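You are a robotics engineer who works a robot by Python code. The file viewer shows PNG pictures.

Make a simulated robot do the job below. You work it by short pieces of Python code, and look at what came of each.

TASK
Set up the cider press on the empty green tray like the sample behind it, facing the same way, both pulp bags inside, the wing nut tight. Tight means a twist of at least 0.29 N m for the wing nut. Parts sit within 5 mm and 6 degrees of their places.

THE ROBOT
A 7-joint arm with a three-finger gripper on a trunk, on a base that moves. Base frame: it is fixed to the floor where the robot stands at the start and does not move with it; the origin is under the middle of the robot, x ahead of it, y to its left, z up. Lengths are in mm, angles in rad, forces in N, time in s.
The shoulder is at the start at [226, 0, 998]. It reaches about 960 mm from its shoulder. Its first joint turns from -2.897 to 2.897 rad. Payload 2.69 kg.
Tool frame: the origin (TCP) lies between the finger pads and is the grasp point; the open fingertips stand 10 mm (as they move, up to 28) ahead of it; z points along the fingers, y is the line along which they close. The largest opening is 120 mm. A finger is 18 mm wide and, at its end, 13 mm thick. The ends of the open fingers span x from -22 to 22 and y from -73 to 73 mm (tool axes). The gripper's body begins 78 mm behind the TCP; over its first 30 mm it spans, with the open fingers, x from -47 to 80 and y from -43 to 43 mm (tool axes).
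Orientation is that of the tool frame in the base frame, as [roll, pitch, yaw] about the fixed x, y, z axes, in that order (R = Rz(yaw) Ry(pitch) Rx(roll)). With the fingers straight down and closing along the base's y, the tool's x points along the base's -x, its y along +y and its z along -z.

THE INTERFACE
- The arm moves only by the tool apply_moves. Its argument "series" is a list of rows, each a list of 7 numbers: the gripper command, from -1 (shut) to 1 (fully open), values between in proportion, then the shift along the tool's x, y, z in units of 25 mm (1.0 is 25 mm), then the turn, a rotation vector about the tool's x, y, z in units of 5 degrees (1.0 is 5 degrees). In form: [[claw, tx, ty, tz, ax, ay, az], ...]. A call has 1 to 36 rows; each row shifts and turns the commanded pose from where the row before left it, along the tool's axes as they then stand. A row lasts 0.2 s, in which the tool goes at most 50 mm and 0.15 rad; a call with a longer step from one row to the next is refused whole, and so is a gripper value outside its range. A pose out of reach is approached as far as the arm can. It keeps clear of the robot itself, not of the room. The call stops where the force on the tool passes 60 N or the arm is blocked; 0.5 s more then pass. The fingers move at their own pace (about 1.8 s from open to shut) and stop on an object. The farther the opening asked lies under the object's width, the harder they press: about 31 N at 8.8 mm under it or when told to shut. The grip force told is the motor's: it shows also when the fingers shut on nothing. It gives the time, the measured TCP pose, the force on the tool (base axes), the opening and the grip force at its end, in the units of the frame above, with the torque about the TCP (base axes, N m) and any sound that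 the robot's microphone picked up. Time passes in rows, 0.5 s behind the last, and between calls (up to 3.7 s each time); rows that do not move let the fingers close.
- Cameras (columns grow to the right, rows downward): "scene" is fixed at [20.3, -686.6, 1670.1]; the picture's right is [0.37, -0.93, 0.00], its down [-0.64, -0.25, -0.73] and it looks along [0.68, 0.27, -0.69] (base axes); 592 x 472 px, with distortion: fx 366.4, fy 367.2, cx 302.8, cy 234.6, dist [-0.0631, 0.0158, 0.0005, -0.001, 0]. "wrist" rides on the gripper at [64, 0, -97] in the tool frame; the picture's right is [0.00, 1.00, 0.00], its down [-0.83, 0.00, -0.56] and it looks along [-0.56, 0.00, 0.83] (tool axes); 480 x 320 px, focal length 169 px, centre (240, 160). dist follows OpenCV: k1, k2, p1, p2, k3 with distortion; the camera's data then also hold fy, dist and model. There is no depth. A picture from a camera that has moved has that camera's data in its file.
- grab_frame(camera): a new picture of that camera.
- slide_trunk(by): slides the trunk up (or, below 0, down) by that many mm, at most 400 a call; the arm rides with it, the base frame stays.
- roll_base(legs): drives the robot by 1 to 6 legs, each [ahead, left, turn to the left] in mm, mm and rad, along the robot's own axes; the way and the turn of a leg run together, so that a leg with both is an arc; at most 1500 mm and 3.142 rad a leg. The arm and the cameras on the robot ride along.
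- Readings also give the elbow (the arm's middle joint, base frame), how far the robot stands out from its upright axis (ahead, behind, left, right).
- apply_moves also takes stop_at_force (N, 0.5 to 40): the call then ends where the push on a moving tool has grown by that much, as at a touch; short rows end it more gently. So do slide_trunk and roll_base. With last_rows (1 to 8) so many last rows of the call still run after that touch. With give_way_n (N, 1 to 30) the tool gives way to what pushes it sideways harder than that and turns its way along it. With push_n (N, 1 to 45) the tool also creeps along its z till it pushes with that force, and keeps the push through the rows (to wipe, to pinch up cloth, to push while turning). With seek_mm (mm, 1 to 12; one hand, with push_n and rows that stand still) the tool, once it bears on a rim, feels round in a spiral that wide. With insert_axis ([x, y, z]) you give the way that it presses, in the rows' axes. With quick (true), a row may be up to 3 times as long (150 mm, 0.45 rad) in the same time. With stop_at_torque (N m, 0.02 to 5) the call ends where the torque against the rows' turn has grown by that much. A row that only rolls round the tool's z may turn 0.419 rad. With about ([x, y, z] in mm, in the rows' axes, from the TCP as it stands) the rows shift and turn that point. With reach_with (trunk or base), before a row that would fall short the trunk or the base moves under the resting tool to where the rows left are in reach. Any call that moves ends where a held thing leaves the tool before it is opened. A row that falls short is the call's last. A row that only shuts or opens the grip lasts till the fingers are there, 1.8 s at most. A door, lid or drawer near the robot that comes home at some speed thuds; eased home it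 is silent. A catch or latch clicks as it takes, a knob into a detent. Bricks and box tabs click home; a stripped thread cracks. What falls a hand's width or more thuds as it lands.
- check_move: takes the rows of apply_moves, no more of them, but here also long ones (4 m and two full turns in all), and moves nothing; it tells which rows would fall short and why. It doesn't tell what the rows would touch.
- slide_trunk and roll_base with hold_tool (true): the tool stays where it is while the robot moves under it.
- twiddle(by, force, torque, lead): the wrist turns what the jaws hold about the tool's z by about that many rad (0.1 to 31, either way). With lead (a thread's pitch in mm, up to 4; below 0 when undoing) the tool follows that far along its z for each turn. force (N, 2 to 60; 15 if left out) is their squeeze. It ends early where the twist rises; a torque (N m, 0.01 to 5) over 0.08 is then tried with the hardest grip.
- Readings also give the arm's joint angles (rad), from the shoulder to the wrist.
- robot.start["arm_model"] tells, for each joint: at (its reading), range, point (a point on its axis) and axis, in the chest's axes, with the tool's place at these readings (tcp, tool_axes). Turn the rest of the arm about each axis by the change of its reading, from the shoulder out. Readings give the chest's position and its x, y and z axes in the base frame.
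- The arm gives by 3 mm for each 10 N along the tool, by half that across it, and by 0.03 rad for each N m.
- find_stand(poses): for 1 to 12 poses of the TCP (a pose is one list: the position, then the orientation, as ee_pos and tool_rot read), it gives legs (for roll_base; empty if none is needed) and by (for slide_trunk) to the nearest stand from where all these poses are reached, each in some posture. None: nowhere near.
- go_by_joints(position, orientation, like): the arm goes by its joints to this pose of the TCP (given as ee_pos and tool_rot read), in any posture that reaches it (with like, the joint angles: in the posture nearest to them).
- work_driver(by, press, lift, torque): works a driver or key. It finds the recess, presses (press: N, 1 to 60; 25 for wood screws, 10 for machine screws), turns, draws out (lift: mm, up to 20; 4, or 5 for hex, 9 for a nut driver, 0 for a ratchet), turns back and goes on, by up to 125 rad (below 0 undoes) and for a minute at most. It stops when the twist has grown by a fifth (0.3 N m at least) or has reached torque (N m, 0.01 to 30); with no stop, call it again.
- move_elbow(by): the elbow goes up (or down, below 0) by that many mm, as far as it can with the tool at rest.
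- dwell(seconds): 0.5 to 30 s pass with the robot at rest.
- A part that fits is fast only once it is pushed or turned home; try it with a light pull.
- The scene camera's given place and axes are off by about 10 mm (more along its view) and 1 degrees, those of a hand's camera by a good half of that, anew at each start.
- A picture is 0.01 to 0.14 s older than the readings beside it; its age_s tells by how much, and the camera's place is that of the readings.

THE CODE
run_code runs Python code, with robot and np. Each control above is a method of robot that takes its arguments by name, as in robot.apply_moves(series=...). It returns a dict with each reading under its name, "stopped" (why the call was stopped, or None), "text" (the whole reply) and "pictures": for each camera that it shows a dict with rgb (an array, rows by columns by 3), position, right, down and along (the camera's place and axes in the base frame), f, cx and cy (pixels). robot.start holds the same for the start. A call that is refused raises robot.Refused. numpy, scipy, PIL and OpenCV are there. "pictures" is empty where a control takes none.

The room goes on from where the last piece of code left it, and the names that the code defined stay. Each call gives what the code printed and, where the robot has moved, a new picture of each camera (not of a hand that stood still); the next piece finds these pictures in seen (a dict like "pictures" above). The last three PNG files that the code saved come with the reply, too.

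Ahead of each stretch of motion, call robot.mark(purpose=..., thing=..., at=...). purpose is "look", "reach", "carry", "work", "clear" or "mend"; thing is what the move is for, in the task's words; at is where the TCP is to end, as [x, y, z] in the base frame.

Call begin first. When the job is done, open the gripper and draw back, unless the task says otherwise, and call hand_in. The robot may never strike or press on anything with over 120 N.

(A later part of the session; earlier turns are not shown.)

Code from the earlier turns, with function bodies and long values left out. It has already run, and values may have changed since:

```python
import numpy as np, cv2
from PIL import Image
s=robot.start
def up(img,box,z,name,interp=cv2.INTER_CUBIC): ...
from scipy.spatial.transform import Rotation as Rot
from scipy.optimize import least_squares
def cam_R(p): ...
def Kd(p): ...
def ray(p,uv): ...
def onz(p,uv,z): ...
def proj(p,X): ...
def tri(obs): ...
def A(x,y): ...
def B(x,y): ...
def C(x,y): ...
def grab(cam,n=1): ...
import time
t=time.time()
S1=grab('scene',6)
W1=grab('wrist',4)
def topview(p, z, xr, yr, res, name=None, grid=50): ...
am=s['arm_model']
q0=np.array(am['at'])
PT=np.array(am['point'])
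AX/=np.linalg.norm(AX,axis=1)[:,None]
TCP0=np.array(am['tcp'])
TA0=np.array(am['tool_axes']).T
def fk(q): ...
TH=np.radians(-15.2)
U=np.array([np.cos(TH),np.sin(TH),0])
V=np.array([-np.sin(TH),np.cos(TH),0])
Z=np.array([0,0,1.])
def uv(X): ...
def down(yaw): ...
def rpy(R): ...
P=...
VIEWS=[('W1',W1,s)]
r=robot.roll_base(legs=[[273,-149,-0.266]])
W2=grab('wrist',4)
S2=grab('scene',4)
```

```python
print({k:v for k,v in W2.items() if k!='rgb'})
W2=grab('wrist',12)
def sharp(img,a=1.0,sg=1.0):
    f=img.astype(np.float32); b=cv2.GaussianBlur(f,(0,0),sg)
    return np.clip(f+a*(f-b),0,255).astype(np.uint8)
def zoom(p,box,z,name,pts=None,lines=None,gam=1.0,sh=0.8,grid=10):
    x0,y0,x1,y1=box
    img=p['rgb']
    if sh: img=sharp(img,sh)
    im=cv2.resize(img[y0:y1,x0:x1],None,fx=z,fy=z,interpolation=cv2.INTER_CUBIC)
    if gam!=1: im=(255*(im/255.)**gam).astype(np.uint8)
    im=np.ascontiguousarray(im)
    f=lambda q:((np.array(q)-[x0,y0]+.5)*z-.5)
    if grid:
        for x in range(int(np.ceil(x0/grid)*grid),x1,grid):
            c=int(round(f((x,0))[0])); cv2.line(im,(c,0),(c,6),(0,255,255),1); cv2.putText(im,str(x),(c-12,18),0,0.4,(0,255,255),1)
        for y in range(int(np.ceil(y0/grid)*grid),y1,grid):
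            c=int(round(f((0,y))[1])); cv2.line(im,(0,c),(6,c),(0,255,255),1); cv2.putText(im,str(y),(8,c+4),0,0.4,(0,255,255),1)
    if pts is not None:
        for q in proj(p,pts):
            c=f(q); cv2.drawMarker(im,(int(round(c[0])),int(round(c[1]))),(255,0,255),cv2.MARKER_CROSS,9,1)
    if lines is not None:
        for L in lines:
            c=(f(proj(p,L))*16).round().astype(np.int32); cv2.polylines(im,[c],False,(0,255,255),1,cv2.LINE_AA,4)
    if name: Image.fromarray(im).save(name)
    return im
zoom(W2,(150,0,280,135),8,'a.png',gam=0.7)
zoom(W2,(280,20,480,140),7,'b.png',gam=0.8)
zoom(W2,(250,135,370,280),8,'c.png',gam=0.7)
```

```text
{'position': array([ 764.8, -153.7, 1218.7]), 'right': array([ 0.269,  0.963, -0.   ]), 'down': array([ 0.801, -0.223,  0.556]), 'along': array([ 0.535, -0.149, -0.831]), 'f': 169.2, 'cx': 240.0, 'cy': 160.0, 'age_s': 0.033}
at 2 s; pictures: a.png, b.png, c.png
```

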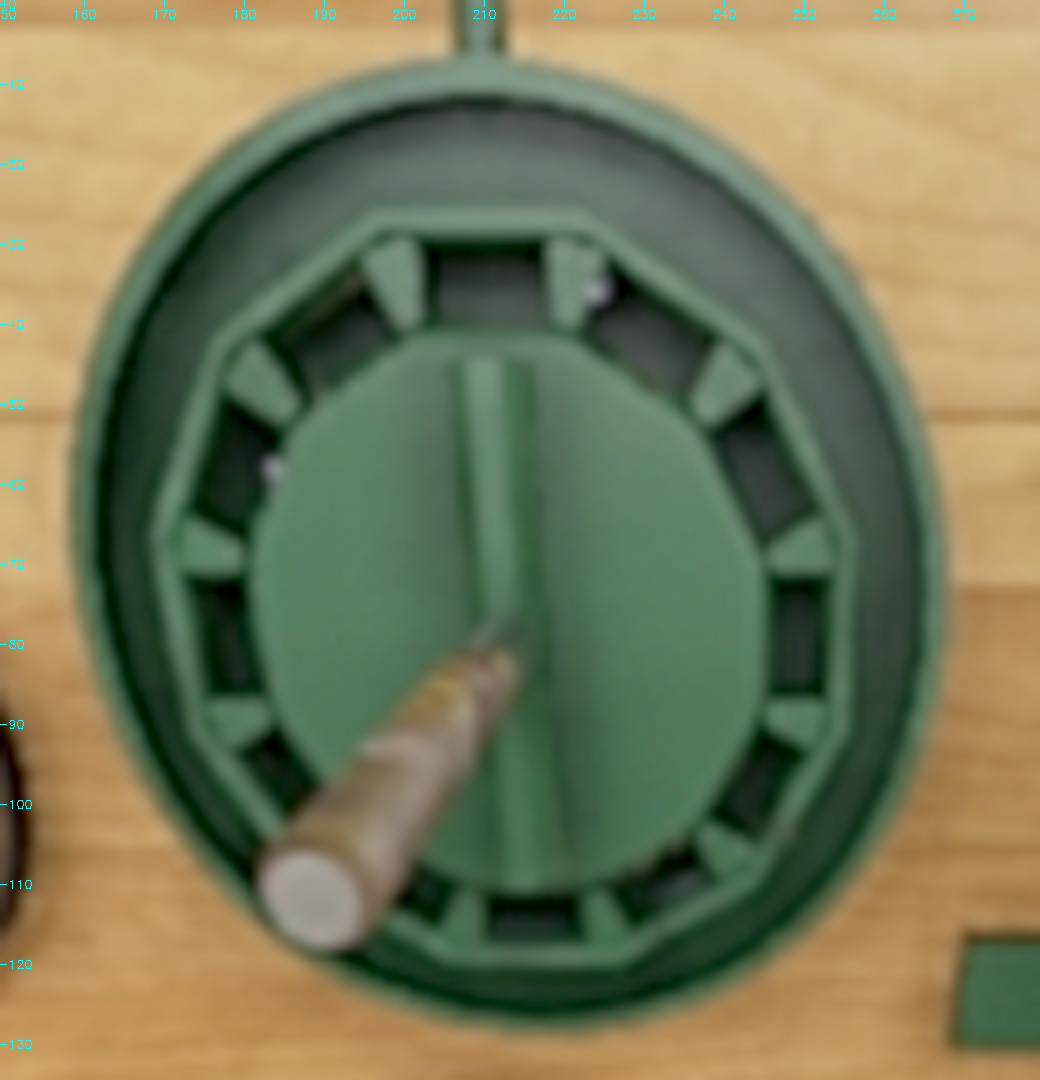

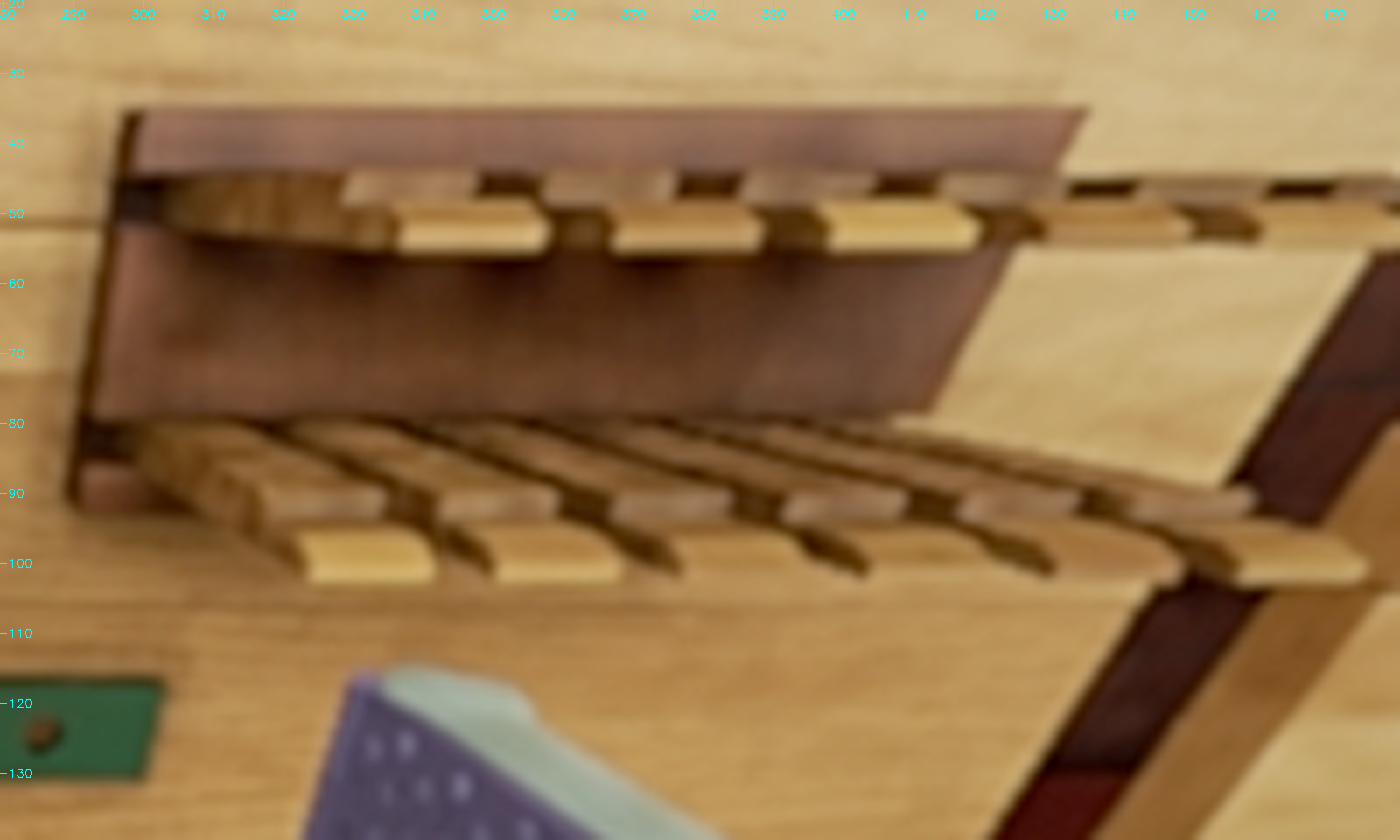

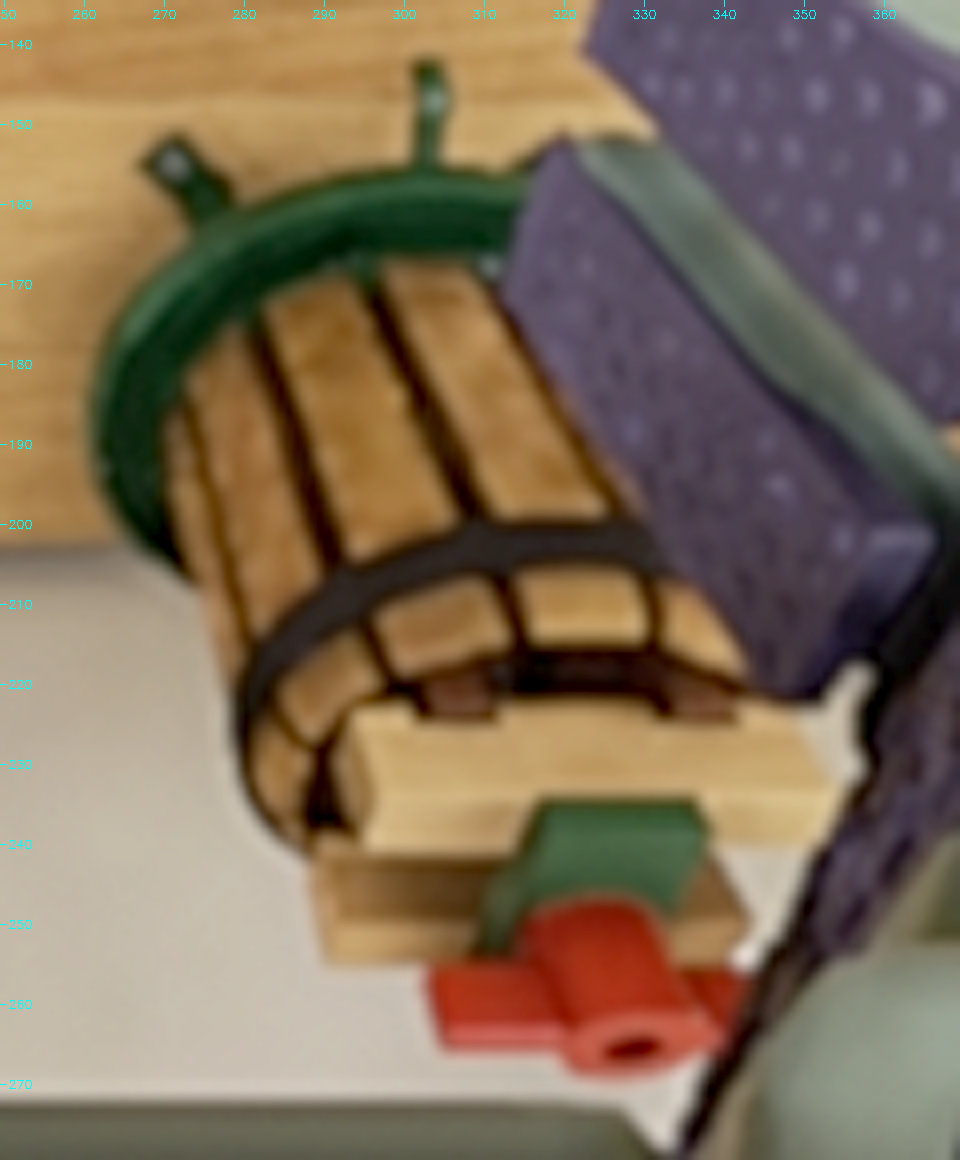

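```python
RT=np.array([U,V,Z])  # base -> table
def toT(p):
    q=dict(p)
    for k in ('position','right','down','along'): q[k]=RT@np.array(p[k],float)
    return q
def poseT(r):
    return RT@np.array(r['ee_pos']), RT@Rot.from_euler('xyz',r['tool_rot']).as_matrix()
S1t,W1t,W2t,S2t=toT(S1),toT(W1),toT(W2),toT(S2)
for p,rr in ((W1t,s),(W2t,r)):
    t_,R_=poseT(rr); print(t_,R_.T@(p['position']-t_),'\n',cam_R(p)@R_)
def px(box,z): return lambda x,y:(box[0]+(x+.5)/z-.5,box[1]+(y+.5)/z-.5)
a=px((150,0),8);b=px((280,20),7);c=px((250,135),8)
sa=px((170,160),9);sb=px((235,108),12)
print('spindle',tri([(S1t,sa(788,190)),(W1t,C(138,662)),(W2t,a(313,898))]))
print('nut s',tri([(S1t,sb(385,132)),(W2t,c(634,1048))]))
print('plate hole',tri([(S1t,sa(718,437)),(W2t,b(42,733))]))
print('rack fr top',tri([(S1t,sa(380,680)),(W2t,b(142,112)),(W1t,C(722,305))]))
print('pocket front',tri([(S1t,sa(698,768)),(W2t,a(486,285))]))
print('pocket right',tri([(S1t,sa(993,738)),(W2t,a(222,638))]))
print('pocket back',tri([(S1t,sa(968,555)),(W2t,a(532,918))]))
print('pocket left',tri([(S1t,sa(685,575)),(W2t,a(797,638))]))
print('stave f0 top',tri([(S1t,sa(305,303)),(W2t,b(473,238)),(W1t,C(690,495))]))
print('stave b0 top',tri([(S1t,sa(443,220)),(W2t,b(371,573)),(W1t,C(682,560))]))
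zoom(W1,(150,145,280,245),9,'a.png',gam=0.8)
zoom(S1,(170,160,245,245),13,'b.png',gam=0.8,sh=0.3)
topview(W2t,800,(690,990),(-160,140),0.3,'c.png',50)
```

```text
[ 486.099  307.818 1122.9  ] [ 65.795  -0.548 -95.535] 
 [[ 0.005  1.    -0.001]
 [-0.831  0.004 -0.557]
 [-0.557  0.004  0.831]]
[ 842.28    51.436 1121.6  ] [ 63.844   0.131 -97.164] 
 [[ 0.006  1.     0.002]
 [-0.832  0.006 -0.555]
 [-0.555  0.002  0.832]]
spindle (array([ 837.483,   -6.822, 1037.732]), [2.9, 2.5, 3.1])
nut s (array([1163.043,  236.312, 1043.639]), [2.1, 2.1])
plate hole (array([964.857, 180.254, 759.663]), [1.9, 1.9])
rack fr top (array([761.406, 181.72 , 760.169]), [8.6, 3.0, 6.2])
pocket front (array([762.636,  -5.061, 828.641]), [3.5, 3.5])
pocket right (array([837.156, -81.98 , 829.299]), [3.6, 3.6])
pocket back (array([913.739,  -7.057, 824.594]), [2.9, 2.9])
pocket left (array([836.906,  69.673, 829.299]), [2.3, 2.3])
stave f0 top (array([790.517, 210.704, 921.778]), [4.3, 2.9, 2.0])
stave b0 top (array([860.128, 209.284, 920.72 ]), [4.2, 3.2, 1.6])
at 2 s; pictures: a.png, b.png, c.png
```

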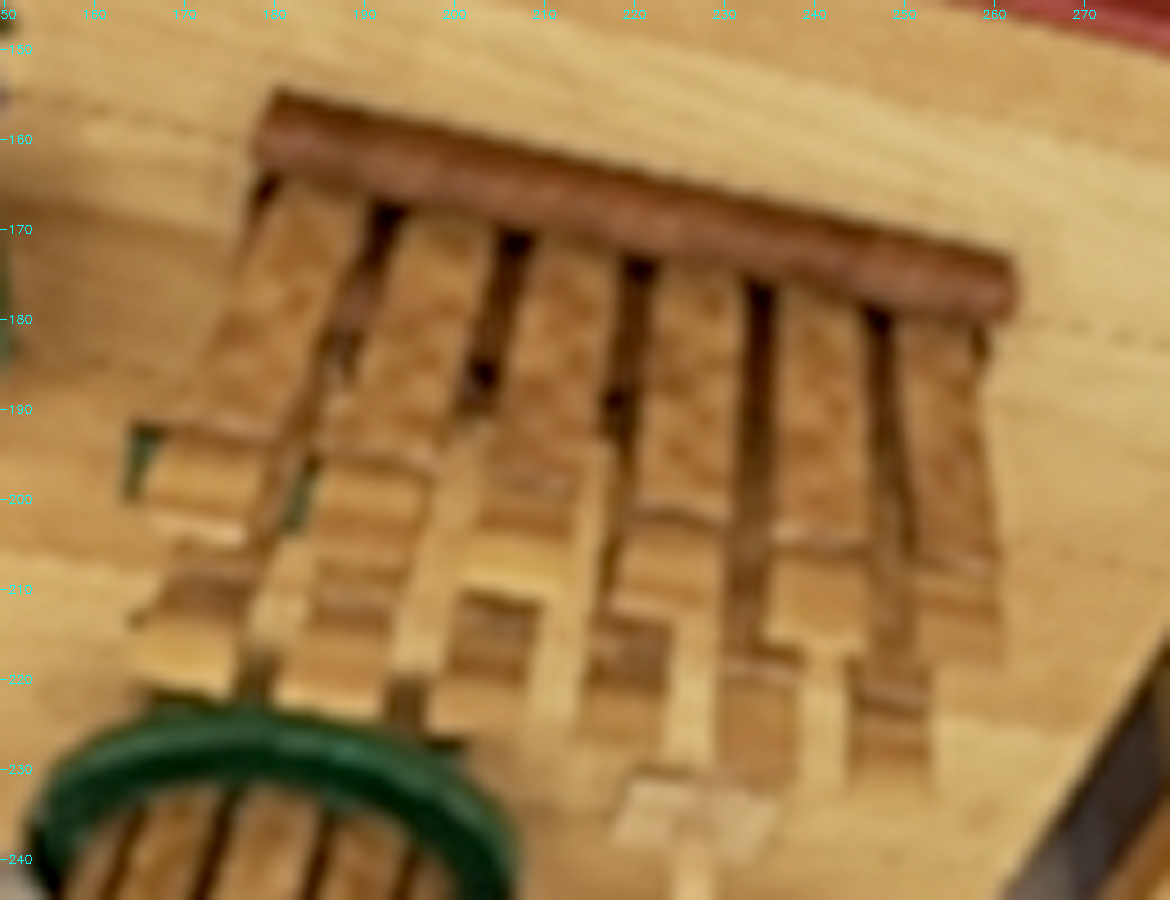

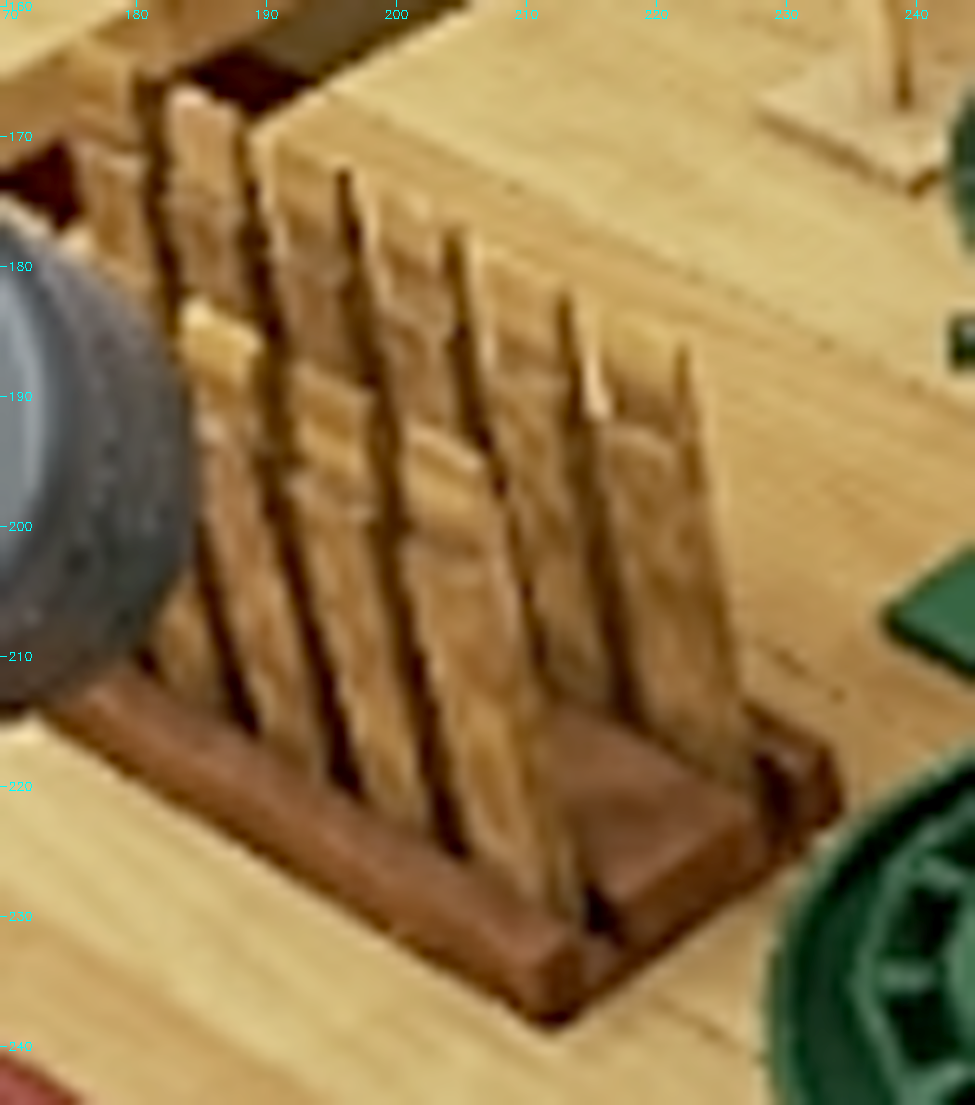

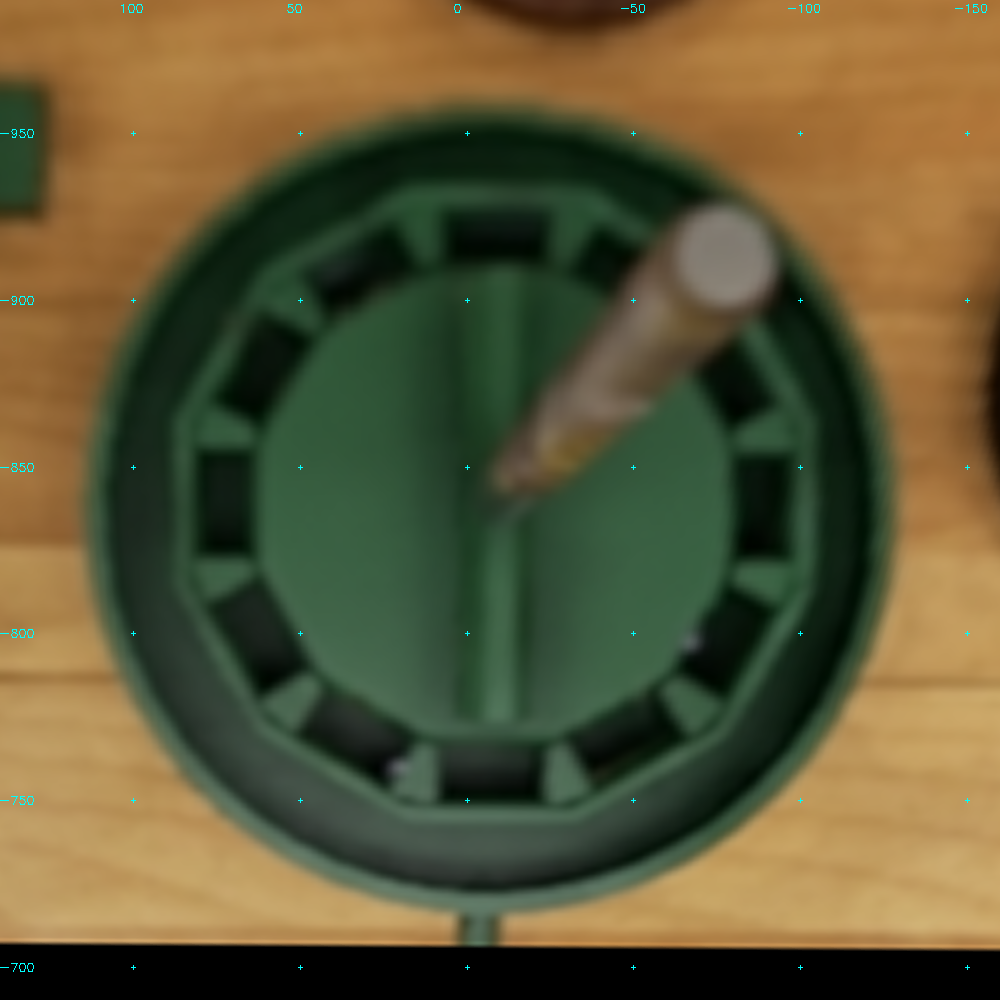

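```python
def Rd(deg): return down(np.radians(deg))
def yaw_of(R): return np.degrees(np.arctan2(R[1,0],R[0,0]))%360
def tilt_of(R): return np.degrees(np.array([R[0,2],R[1,2]]))
def claw(w): return float(np.clip(w/60.-1,-1,1))
class St: pass
st=St(); st.p,st.R=poseT(r); st.w=120.; st.last=r
st.R=Rd(yaw_of(st.R))
def rows_from(poses,p=None,R=None):
    p=st.p.copy() if p is None else p; R=st.R.copy() if R is None else R; rows=[]
    for (pn,Rn,w) in poses:
        t=R.T@(pn-p)/25.; a_=np.degrees(Rot.from_matrix(R.T@Rn).as_rotvec())/5.
        rows.append([claw(w)]+[float(x) for x in t]+[float(x) for x in a_]); p=pn;R=Rn
    return rows
def slerp(R0,R1,f): return R0@Rot.from_rotvec(Rot.from_matrix(R0.T@R1).as_rotvec()*f).as_matrix()
def line(p0,R0,p1,R1,w,step=40,ang=7.5,n=None,ease=True):
    p0=np.array(p0,float);p1=np.array(p1,float)
    d=np.linalg.norm(p1-p0);a_=np.degrees(Rot.from_matrix(R0.T@R1).magnitude())
    if n is None: n=max(1,int(np.ceil(max(d/step,a_/ang))))
    if ease and n>=3:
        wts=np.ones(n+1);wts[0]=.5;wts[-1]=.5;f=np.cumsum(wts)/wts.sum()
    else: f=np.arange(1,n+1)/n
    return [(p0+(p1-p0)*x,slerp(R0,R1,x),w) for x in f]
def report(r):
    p,R=poseT(r)
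    print('t',r['time'],'stop',r['stopped'],'| p',p.round(1),'yaw %.2f'%yaw_of(R),'tilt',tilt_of(R).round(2),'| err',(p-st.p).round(1),'| F',(RT@np.array(r['contact_force'])).round(1),'M',(RT@np.array(r['moment'])).round(2),'| w',r['grip_width'],r['grip_force'])
    print('   q',r['joint angles'],'elbow',(RT@np.array(r['elbow'])).round(0),'trunk',r['trunk travel left (down, up)'])
    known=('time','ee_pos','tool_rot','contact_force','moment','grip_width','grip_force','joint angles','elbow','trunk travel','robot x','stands out','chest')
    for l in r['text'].split('\n'):
        if not l.startswith(known): print('   >>',l)
def run(poses,**kw):
    rows=rows_from(poses)
    r=robot.apply_moves(series=rows,**kw)
    st.p,st.R,st.w=poses[-1][0].copy(),poses[-1][1].copy(),poses[-1][2]; st.last=r
    report(r); return r
def chk(poses):
    out=robot.check_move(series=rows_from(poses)); print(out['text']); return out
def mark(purpose,thing,p): robot.mark(purpose=purpose,thing=thing,at=[round(float(x),1) for x in RT.T@np.array(p,float)])
VW={'W1':W1t,'W2':W2t}; RD={'W1':s,'W2':r}
def snap(name,n=4):
    p=toT(grab('wrist',n)); VW[name]=p; RD[name]=st.last
    t_,R_=poseT(st.last); print(name,'cam in tool(read)',(R_.T@(p['position']-t_)).round(1),'cam in tool(cmd)',(st.R.T@(p['position']-st.p)).round(1))
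    return p
P1=line(st.p,st.R,[818,135,1060],Rd(222),120)
chk(P1+line(P1[-1][0],P1[-1][1],[790,210,900],Rd(270),40))
mark('reach','first stave',[790,210,905])
run(P1)
p=snap('W3',6); zoom(p,(0,0,480,280),3,'a.png',grid=20)
```

```text
every row is in reach
t 4.3 stop None | p [ 819.2  135.  1060.7] yaw 222.33 tilt [-0.07 -0.01] | err [ 1.2 -0.   0.7] | F [0.6 0.1 1.5] M [-0.01 -0.03  0.01] | w 120.0 0.1
   q [0.33, 1.955, -1.03, 1.845, -1.018, 1.939, -2.162] elbow [ 838. -194. 1148.] trunk [-575.0, 38.0]
   >> joints allow a turn about the tool's z of: [5.236, -0.873]
W3 cam in tool(read) [ 64.3  -0.2 -98.1] cam in tool(cmd) [ 63.3  -1.4 -98.9]
at 4 s; pictures: scene, wrist, a.png
```

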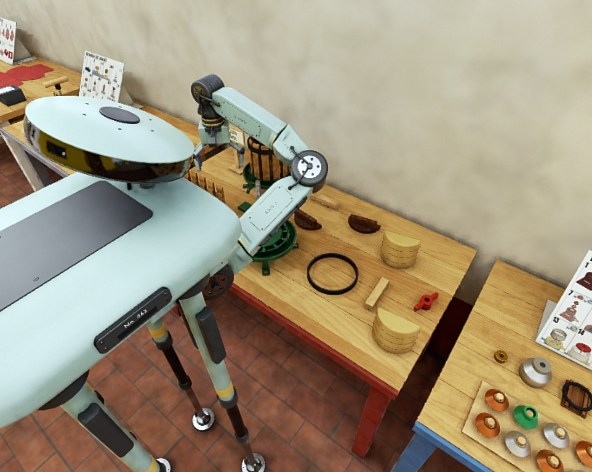

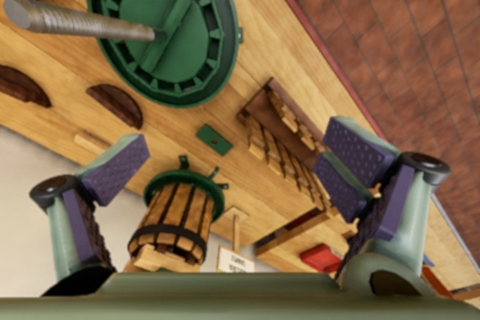

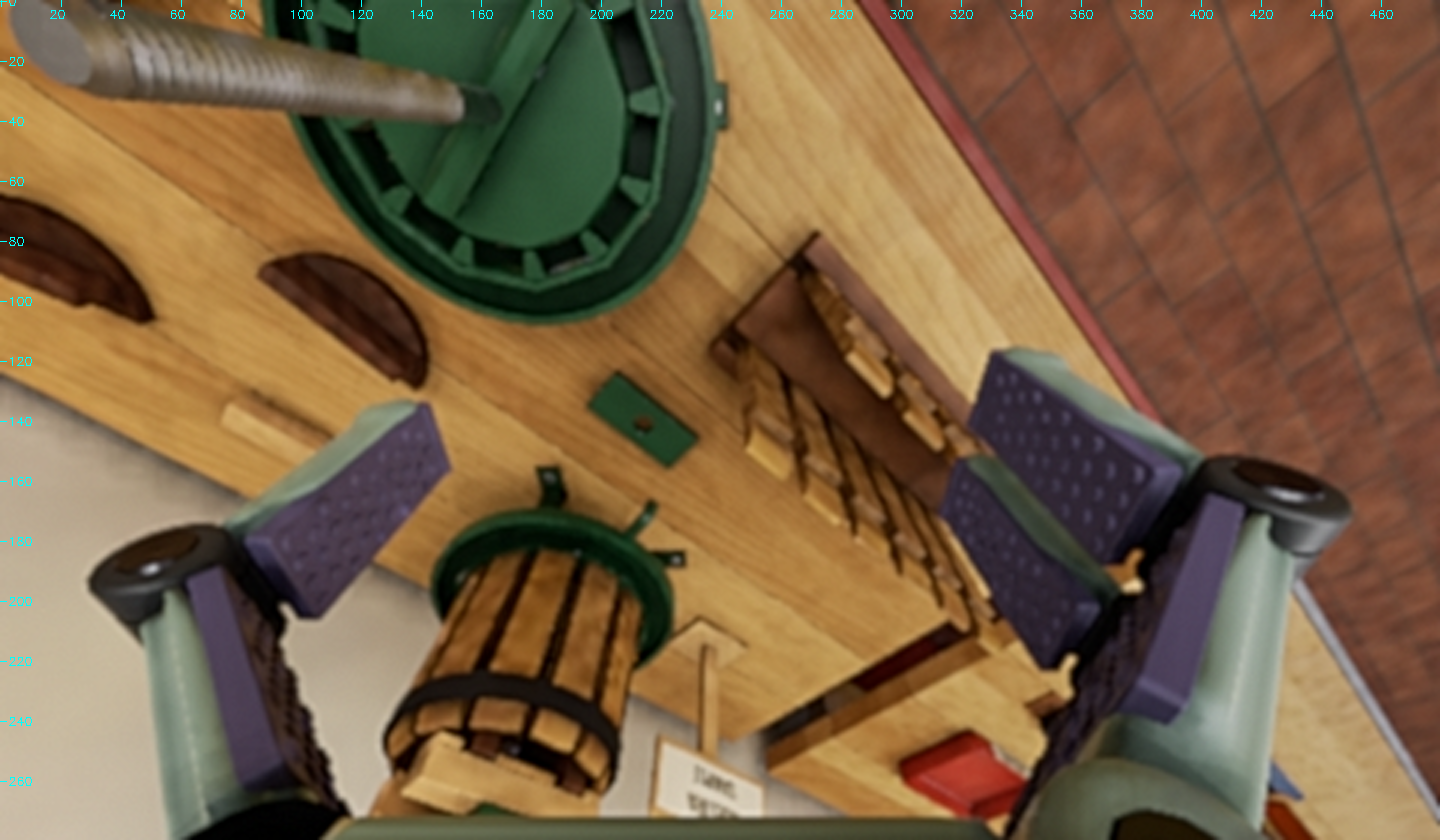

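```python
mark('reach','first stave',[857,209,885])
P=line(st.p,st.R,[857,209,968],Rd(270),44)
chk(P+line(P[-1][0],P[-1][1],[857,209,880],Rd(270),44))
run(P)
p=snap('W4',6); zoom(p,(120,0,360,220),5,'a.png',grid=10)
```

```text
every row is in reach
t 6.3 stop None | p [857.8 210.8 968.9] yaw 270.29 tilt [0.21 0.  ] | err [0.8 1.8 0.9] | F [0.2 0.8 0.5] M [ 0.03 -0.01  0.01] | w 43.5 0.0
   q [0.136, 1.794, -1.211, 1.763, -1.272, 1.869, -3.014] elbow [ 868. -133. 1090.] trunk [-575.0, 38.0]
   >> joints allow a turn about the tool's z of: [6.109, 0.0]
W4 cam in tool(read) [ 63.9   1.1 -97.2] cam in tool(cmd) [ 62.1   0.2 -98.1]
at 6 s; pictures: scene, wrist, a.png
```

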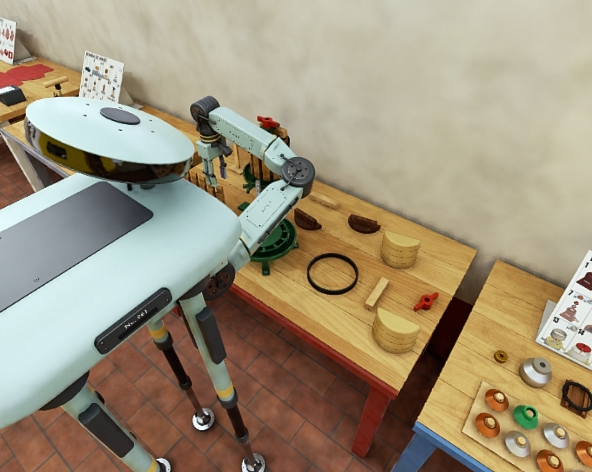

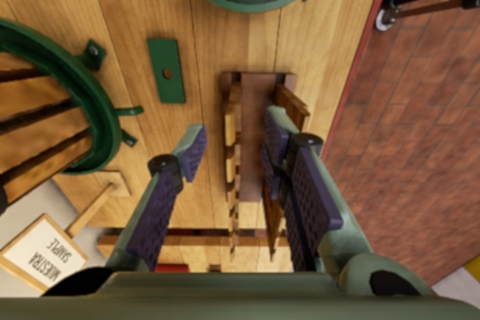

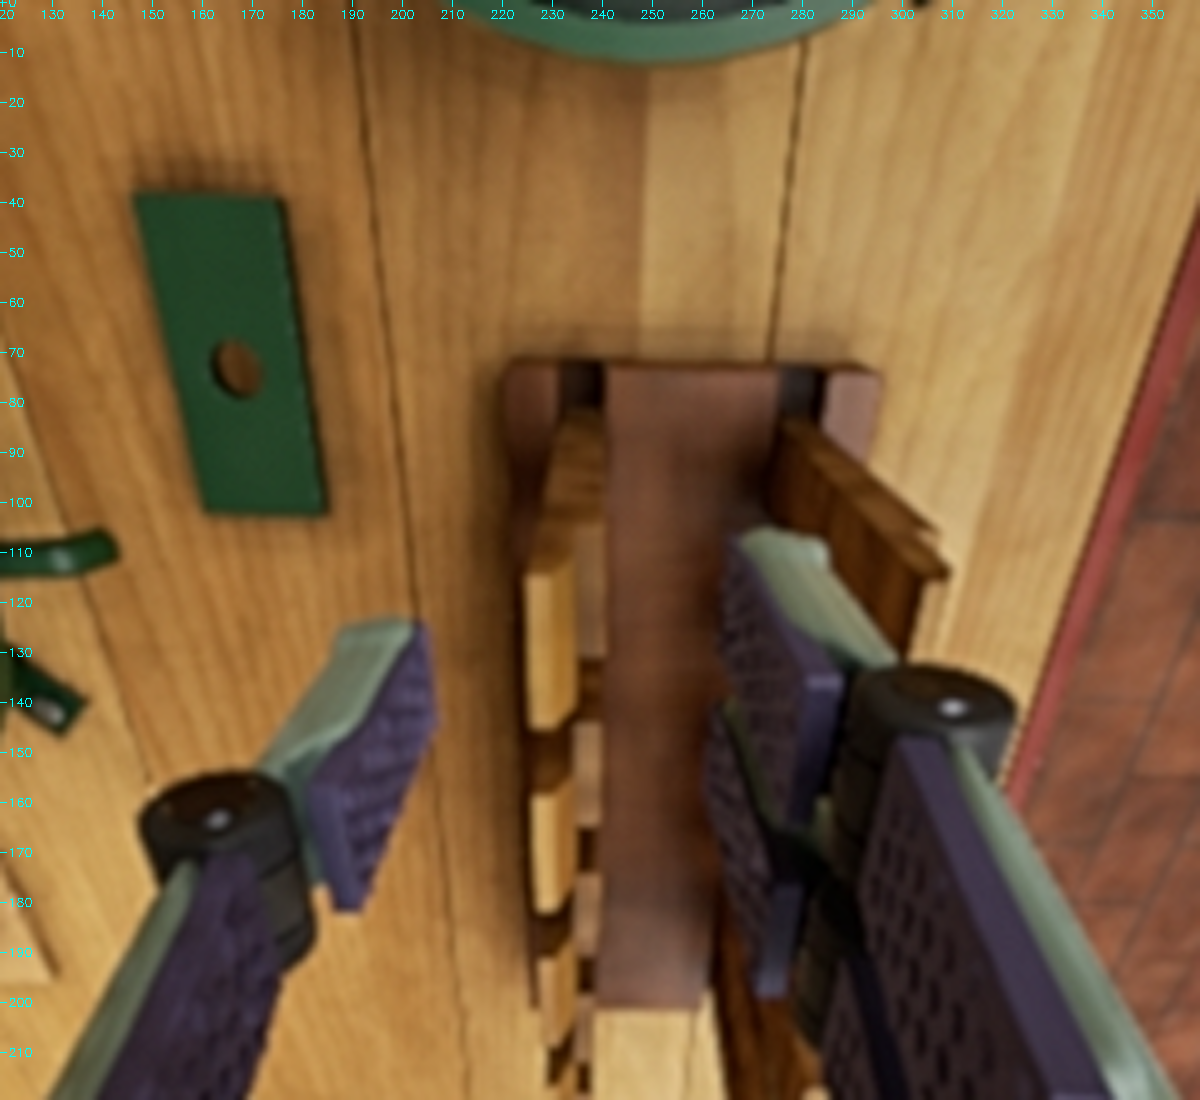

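```python
W3t,W4t=VW['W3'],VW['W4']
zoom(W3t,(85,0,250,115),8,'a.png',gam=0.65)
zoom(W3t,(170,70,330,200),8,'b.png',gam=0.8)
zoom(W4t,(215,60,315,185),9,'c.png',gam=0.8)
```

```text
at 6 s; pictures: a.png, b.png, c.png
```

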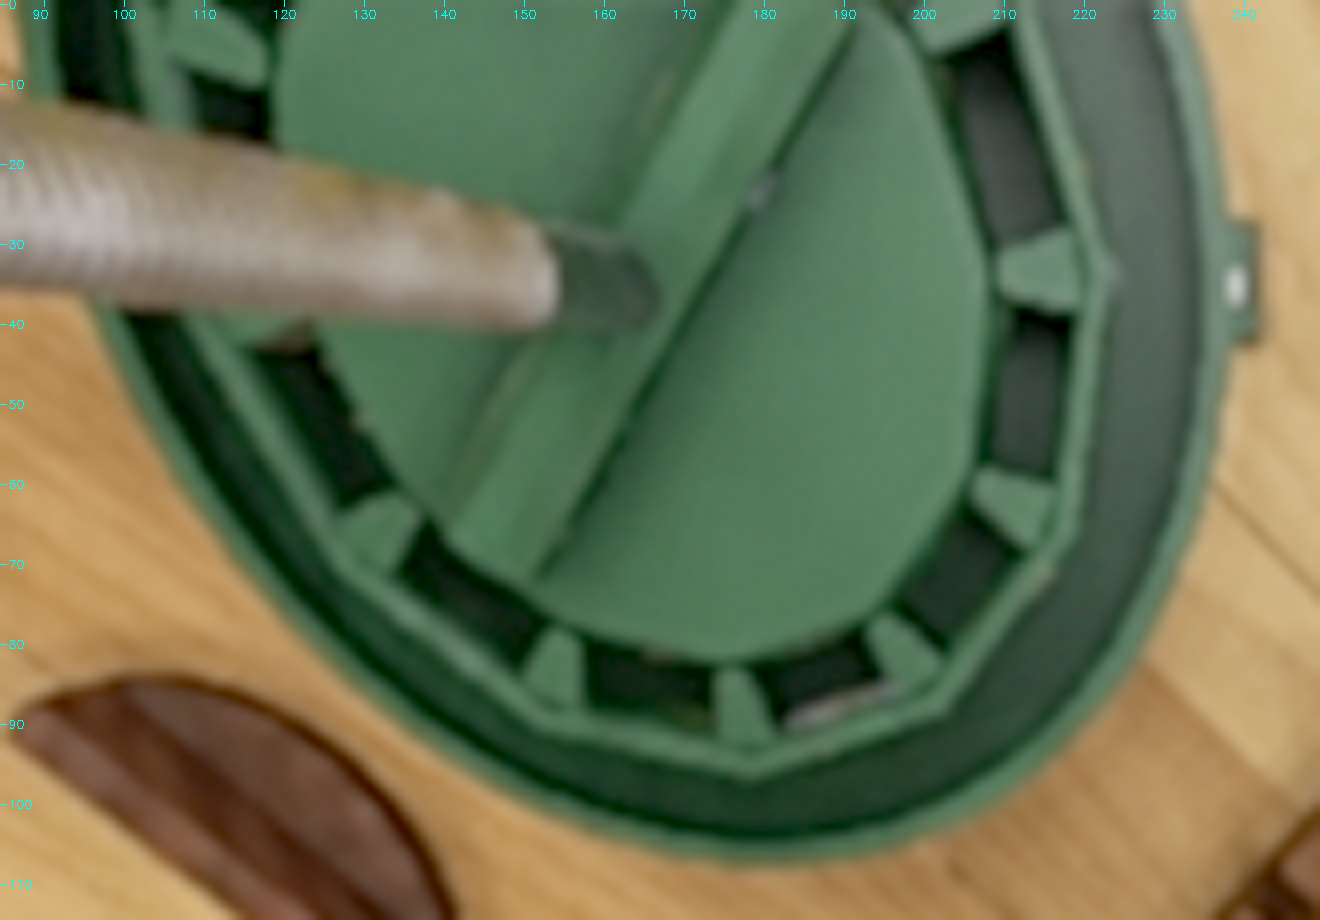

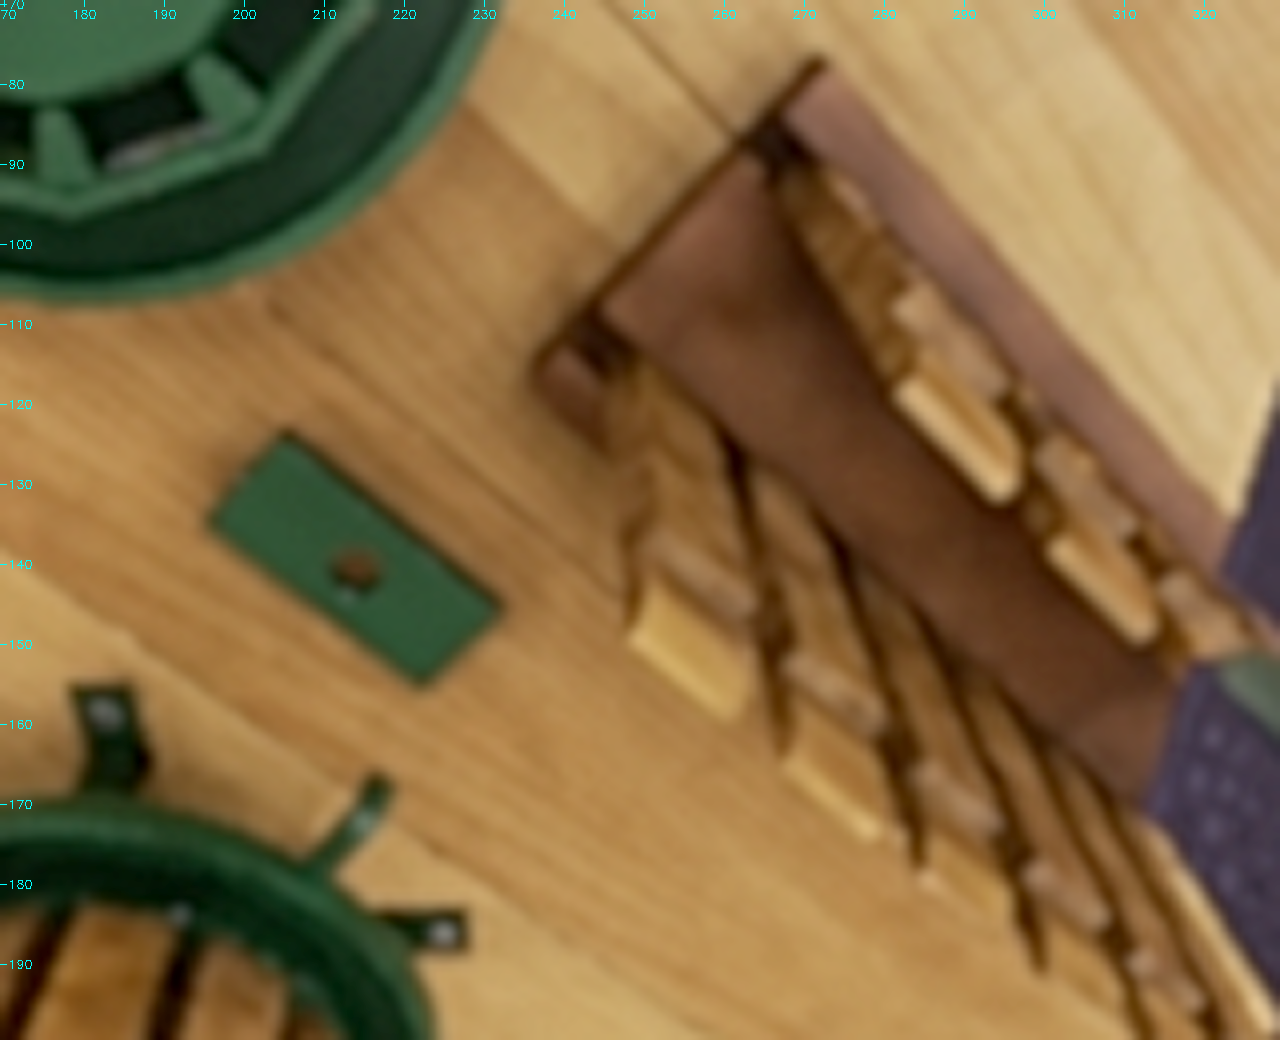

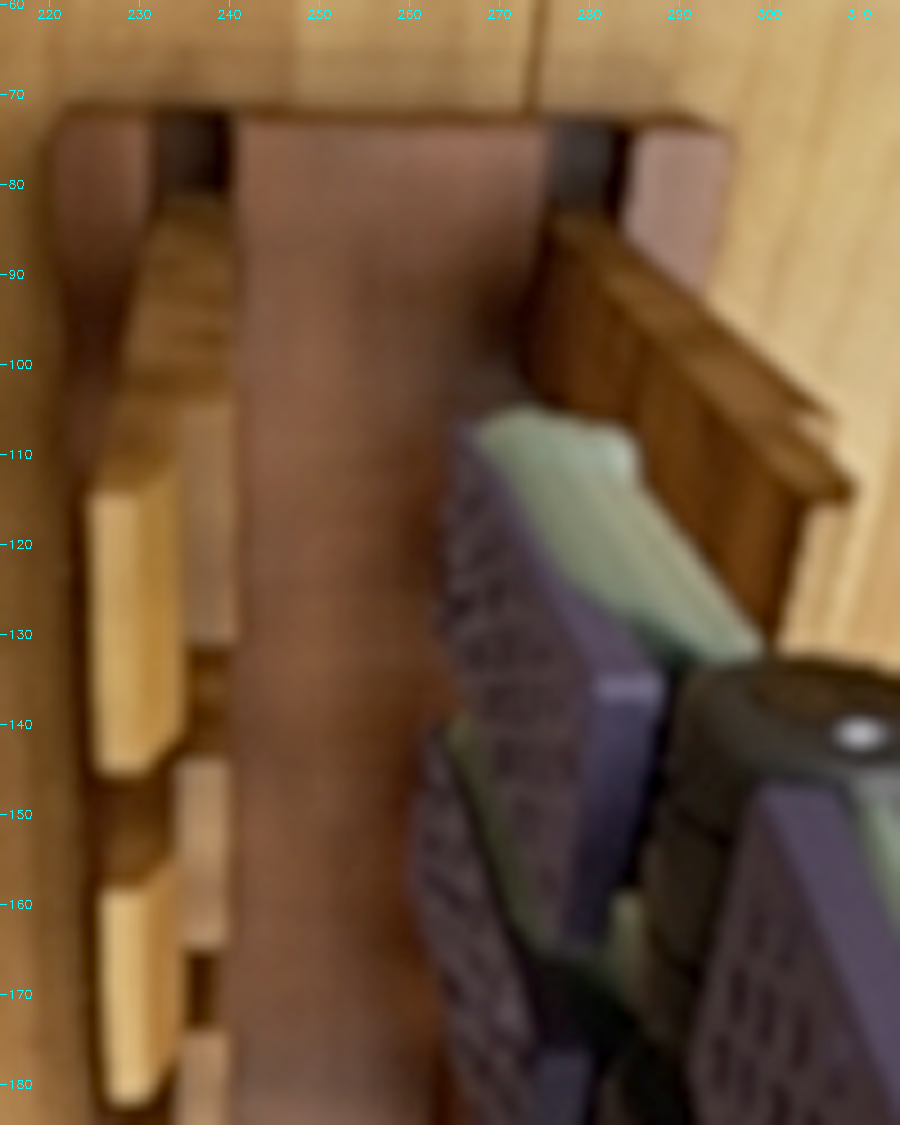

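```python
a2=px((150,0),8);b2=px((280,20),7);c2=px((250,135),8);f2=px((0,0),3)
a3=px((85,0),8);b3=px((170,70),8);f3=px((0,0),3)
c4=px((215,60),9);f4=px((120,0),5);a1=px((150,145),9)
VW['S1']=S1t
OBS={
 'pl_hole':{'W2':b2(41,733),'W3':b3(355,569),'W4':f4(237,370),'S1':sa(718,437)},
 'pl_a':{'W2':a2(966,937),'W3':b3(286,431),'W4':f4(283,197)},   # -u,-v
 'pl_b':{'W2':b2(165,679),'W3':b3(504,607),'W4':f4(329,516)},   # -u,+v
 'pl_c':{'W2':b2(146,782),'W3':b3(421,689),'W4':f4(205,513),'S1':sa(680,377)},   # +u,+v
 'pl_d':{'W2':a2(954,1048),'W3':b3(208,522),'W4':f4(133,192)},   # +u,-v
 'rk_a':{'W2':b2(143,111),'W3':b3(826,63),'W4':c4(730,131)},
 'rk_b':{'W2':b2(131,175),'W3':b3(781,113),'W4':c4(634,128)},
 'rk_c':{'W2':b2(122,224),'W3':b3(750,155),'W4':c4(549,126)},
 'rk_d':{'W2':b2(94,419),'W3':b3(604,312),'W4':c4(236,118)},
 'rk_e':{'W2':b2(1092,107),'W1':a1(1018,280)},
 'rk_f':{'W2':b2(930,413),'W4':f4(700,1010)},
 'spin':{'W2':a2(313,898),'W3':f3(50,42),'W1':C(138,662),'S1':sa(788,190)},
 'sscr1':{'W2':c2(174,161),'W3':b3(104,712),'S1':sa(930,352)},
 'sscr2':{'W3':b3(442,932),'W4':f4(55,712),'S1':sa(678,236)},
 'snut':{'W2':c2(634,1048),'S1':sb(385,132)},
 'b0_ta':{'W2':b2(308,583),'W3':b3(627,641),'W4':c4(88,492)},
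 'b0_tb':{'W2':b2(436,582),'W3':b3(729,722),'W4':c4(102,777)},
 'b0_sa':{'W2':b2(262,484),'W4':c4(238,400)},
 'b0_sb':{'W2':b2(383,484),'W4':c4(238,645)},
 'b1_ta':{'W2':b2(497,583),'W3':b3(780,766),'W4':c4(102,887)},
 'b1_tb':{'W2':b2(622,582),'W3':b3(873,843),'W4':c4(112,1107)},
 'f0_ta':{'W2':b2(399,252),'W3':b3(893,399),'W4':c4(808,512)},
 'f0_tb':{'W2':b2(545,252),'W3':b3(1000,507)},
}
# divider centroids on the tray (angle: pixel)
DIV={'W2':{195:a2(397,272),165:a2(572,274),225:a2(258,377),135:a2(730,380),255:a2(207,549),105:a2(803,548),285:a2(238,719),75:a2(794,720),45:a2(728,856),15:a2(603,917),345:a2(464,917)},
     'W3':{135:a3(1044,271),105:a3(1017,507),75:a3(901,651),45:a3(742,704),15:a3(558,667),345:a3(381,530)}}
def corr(p,d):
    q=dict(p);R=cam_R(p);Rn=Rot.from_rotvec(d[3:6]).as_matrix()@R
    q['position']=np.array(p['position'])+R.T@d[:3];q['right'],q['down'],q['along']=Rn
    return q
names=list(OBS)
X0=np.array([tri([(VW[k],o) for k,o in OBS[n].items()])[0] for n in names])
wn=['W1','W2','W3','W4']
def cams(x):
    c={k:corr(corr(VW[k],x[:6]),x[12+6*i:18+6*i]) for i,k in enumerate(wn)};c['S1']=corr(S1t,x[6:12]);return c
NB=12+6*len(wn)
def res(x,show=False):
    c=cams(x);T=x[NB:NB+5];X=x[NB+5:].reshape(-1,3);out=[]
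    for n,Xi in zip(names,X):
        for k,o in OBS[n].items():
            e=proj(c[k],Xi)[0]-o;out+=list(e/0.4)
            if show and np.abs(e).max()>.5: print(n,k,e)
    for k,d in DIV.items():
        for ang,o in d.items():
            t=np.radians(ang+T[4]);e=proj(c[k],[T[0]+T[3]*np.cos(t),T[1]+T[3]*np.sin(t),T[2]])[0]-o;out+=list(e/0.3)
            if show and np.abs(e).max()>.4: print(ang,k,e)
    out+=list((X[names.index('spin')][:2]-T[:2])/0.3)
    out+=list(x[:3]/3.5)+list(x[3:6]/0.006)+list(x[6:9]/8)+list(x[9:12]/0.012)
    for i in range(len(wn)): out+=list(x[12+6*i:15+6*i]/0.3)+list(x[15+6*i:18+6*i]/0.0007)
    return np.array(out)
x0=np.r_[np.zeros(NB),837,-7,828,79,0,X0.ravel()]
sol=least_squares(res,x0,loss='soft_l1',x_scale='jac');x=sol.x;res(x,True)
cov=np.linalg.inv(sol.jac.T@sol.jac);sd=np.sqrt(np.diag(cov))
print('wrist',x[:3],np.degrees(x[3:6]),sd[:3],np.degrees(sd[3:6]));print('scene',x[6:9],np.degrees(x[9:12]));print('tray',x[NB:NB+5],sd[NB:NB+5])
for n,Xi in zip(names,x[NB+5:].reshape(-1,3)): print(n,Xi.round(1))
print(x[12:NB].reshape(-1,6))
```

```text
pl_hole W2 [0.585 0.114]
pl_b W3 [ 0.506 -0.043]
rk_a W4 [-0.172 -0.547]
rk_c W3 [-0.629 -0.283]
rk_d W3 [-0.53  -0.272]
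rk_e W1 [0.281 0.993]
rk_f W2 [-0.539 -8.377]
rk_f W4 [-0.309  3.427]
spin W2 [-0.963  0.254]
spin W1 [-0.237  0.683]
sscr2 W3 [0.954 0.272]
b0_ta W3 [-0.653 -0.275]
b0_ta W4 [0.162 0.595]
b1_ta W4 [-0.03   0.781]
135 W2 [-0.625  0.183]
255 W2 [-0.121 -0.411]
75 W2 [ 0.588 -0.188]
45 W2 [-0.612 -0.841]
105 W3 [-0.052 -0.57 ]
75 W3 [0.475 0.525]
45 W3 [-0.025  0.933]
345 W3 [-0.012 -0.421]
wrist [4.84  3.086 2.861] [ 0.316 -0.322  0.275] [0.973 2.751 4.054] [0.088 0.127 0.158]
scene [-2.331  0.91  -6.323] [-0.289  0.051  0.51 ]
tray [841.514   1.531 823.28   79.643  -0.205] [0.892 0.842 5.736 0.666 0.212]
pl_hole [970.7 190.5 757.1]
pl_a [949.  144.5 751.6]
pl_b [954.3 242.3 739.3]
pl_c [994.1 237.8 754. ]
pl_d [993.2 144.  751.6]
rk_a [764.2 186.4 768.7]
rk_b [780.4 186.9 766.1]
rk_c [794.  188.1 760.6]
rk_d [850.4 186.4 771. ]
rk_e [763.1 475.  769.5]
rk_f [818.4 359.9 883.7]
spin [ 841.5    1.5 1039.7]
sscr1 [1076.4  159.4  755.4]
sscr2 [1083.3  324.9  744.4]
snut [1154.7  238.8 1052.9]
b0_ta [864.9 201.6 920.6]
b0_tb [864.8 233.8 918.9]
b0_sa [850.3 204.4 876.3]
b0_sb [849.7 235.1 880.2]
b1_ta [865.5 250.4 917. ]
b1_tb [864.8 280.6 920.1]
f0_ta [795.  201.7 921.7]
f0_tb [795.3 236.2 916.4]
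[[-0.022  0.192 -0.151  0.001  0.     0.   ]
 [-0.07   0.065  0.048  0.    -0.     0.   ]
 [ 0.279 -0.516  0.204 -0.    -0.    -0.   ]
 [-0.098  0.052 -0.066 -0.     0.    -0.   ]]
at 6 s; pictures: none, as the robot has not moved
```

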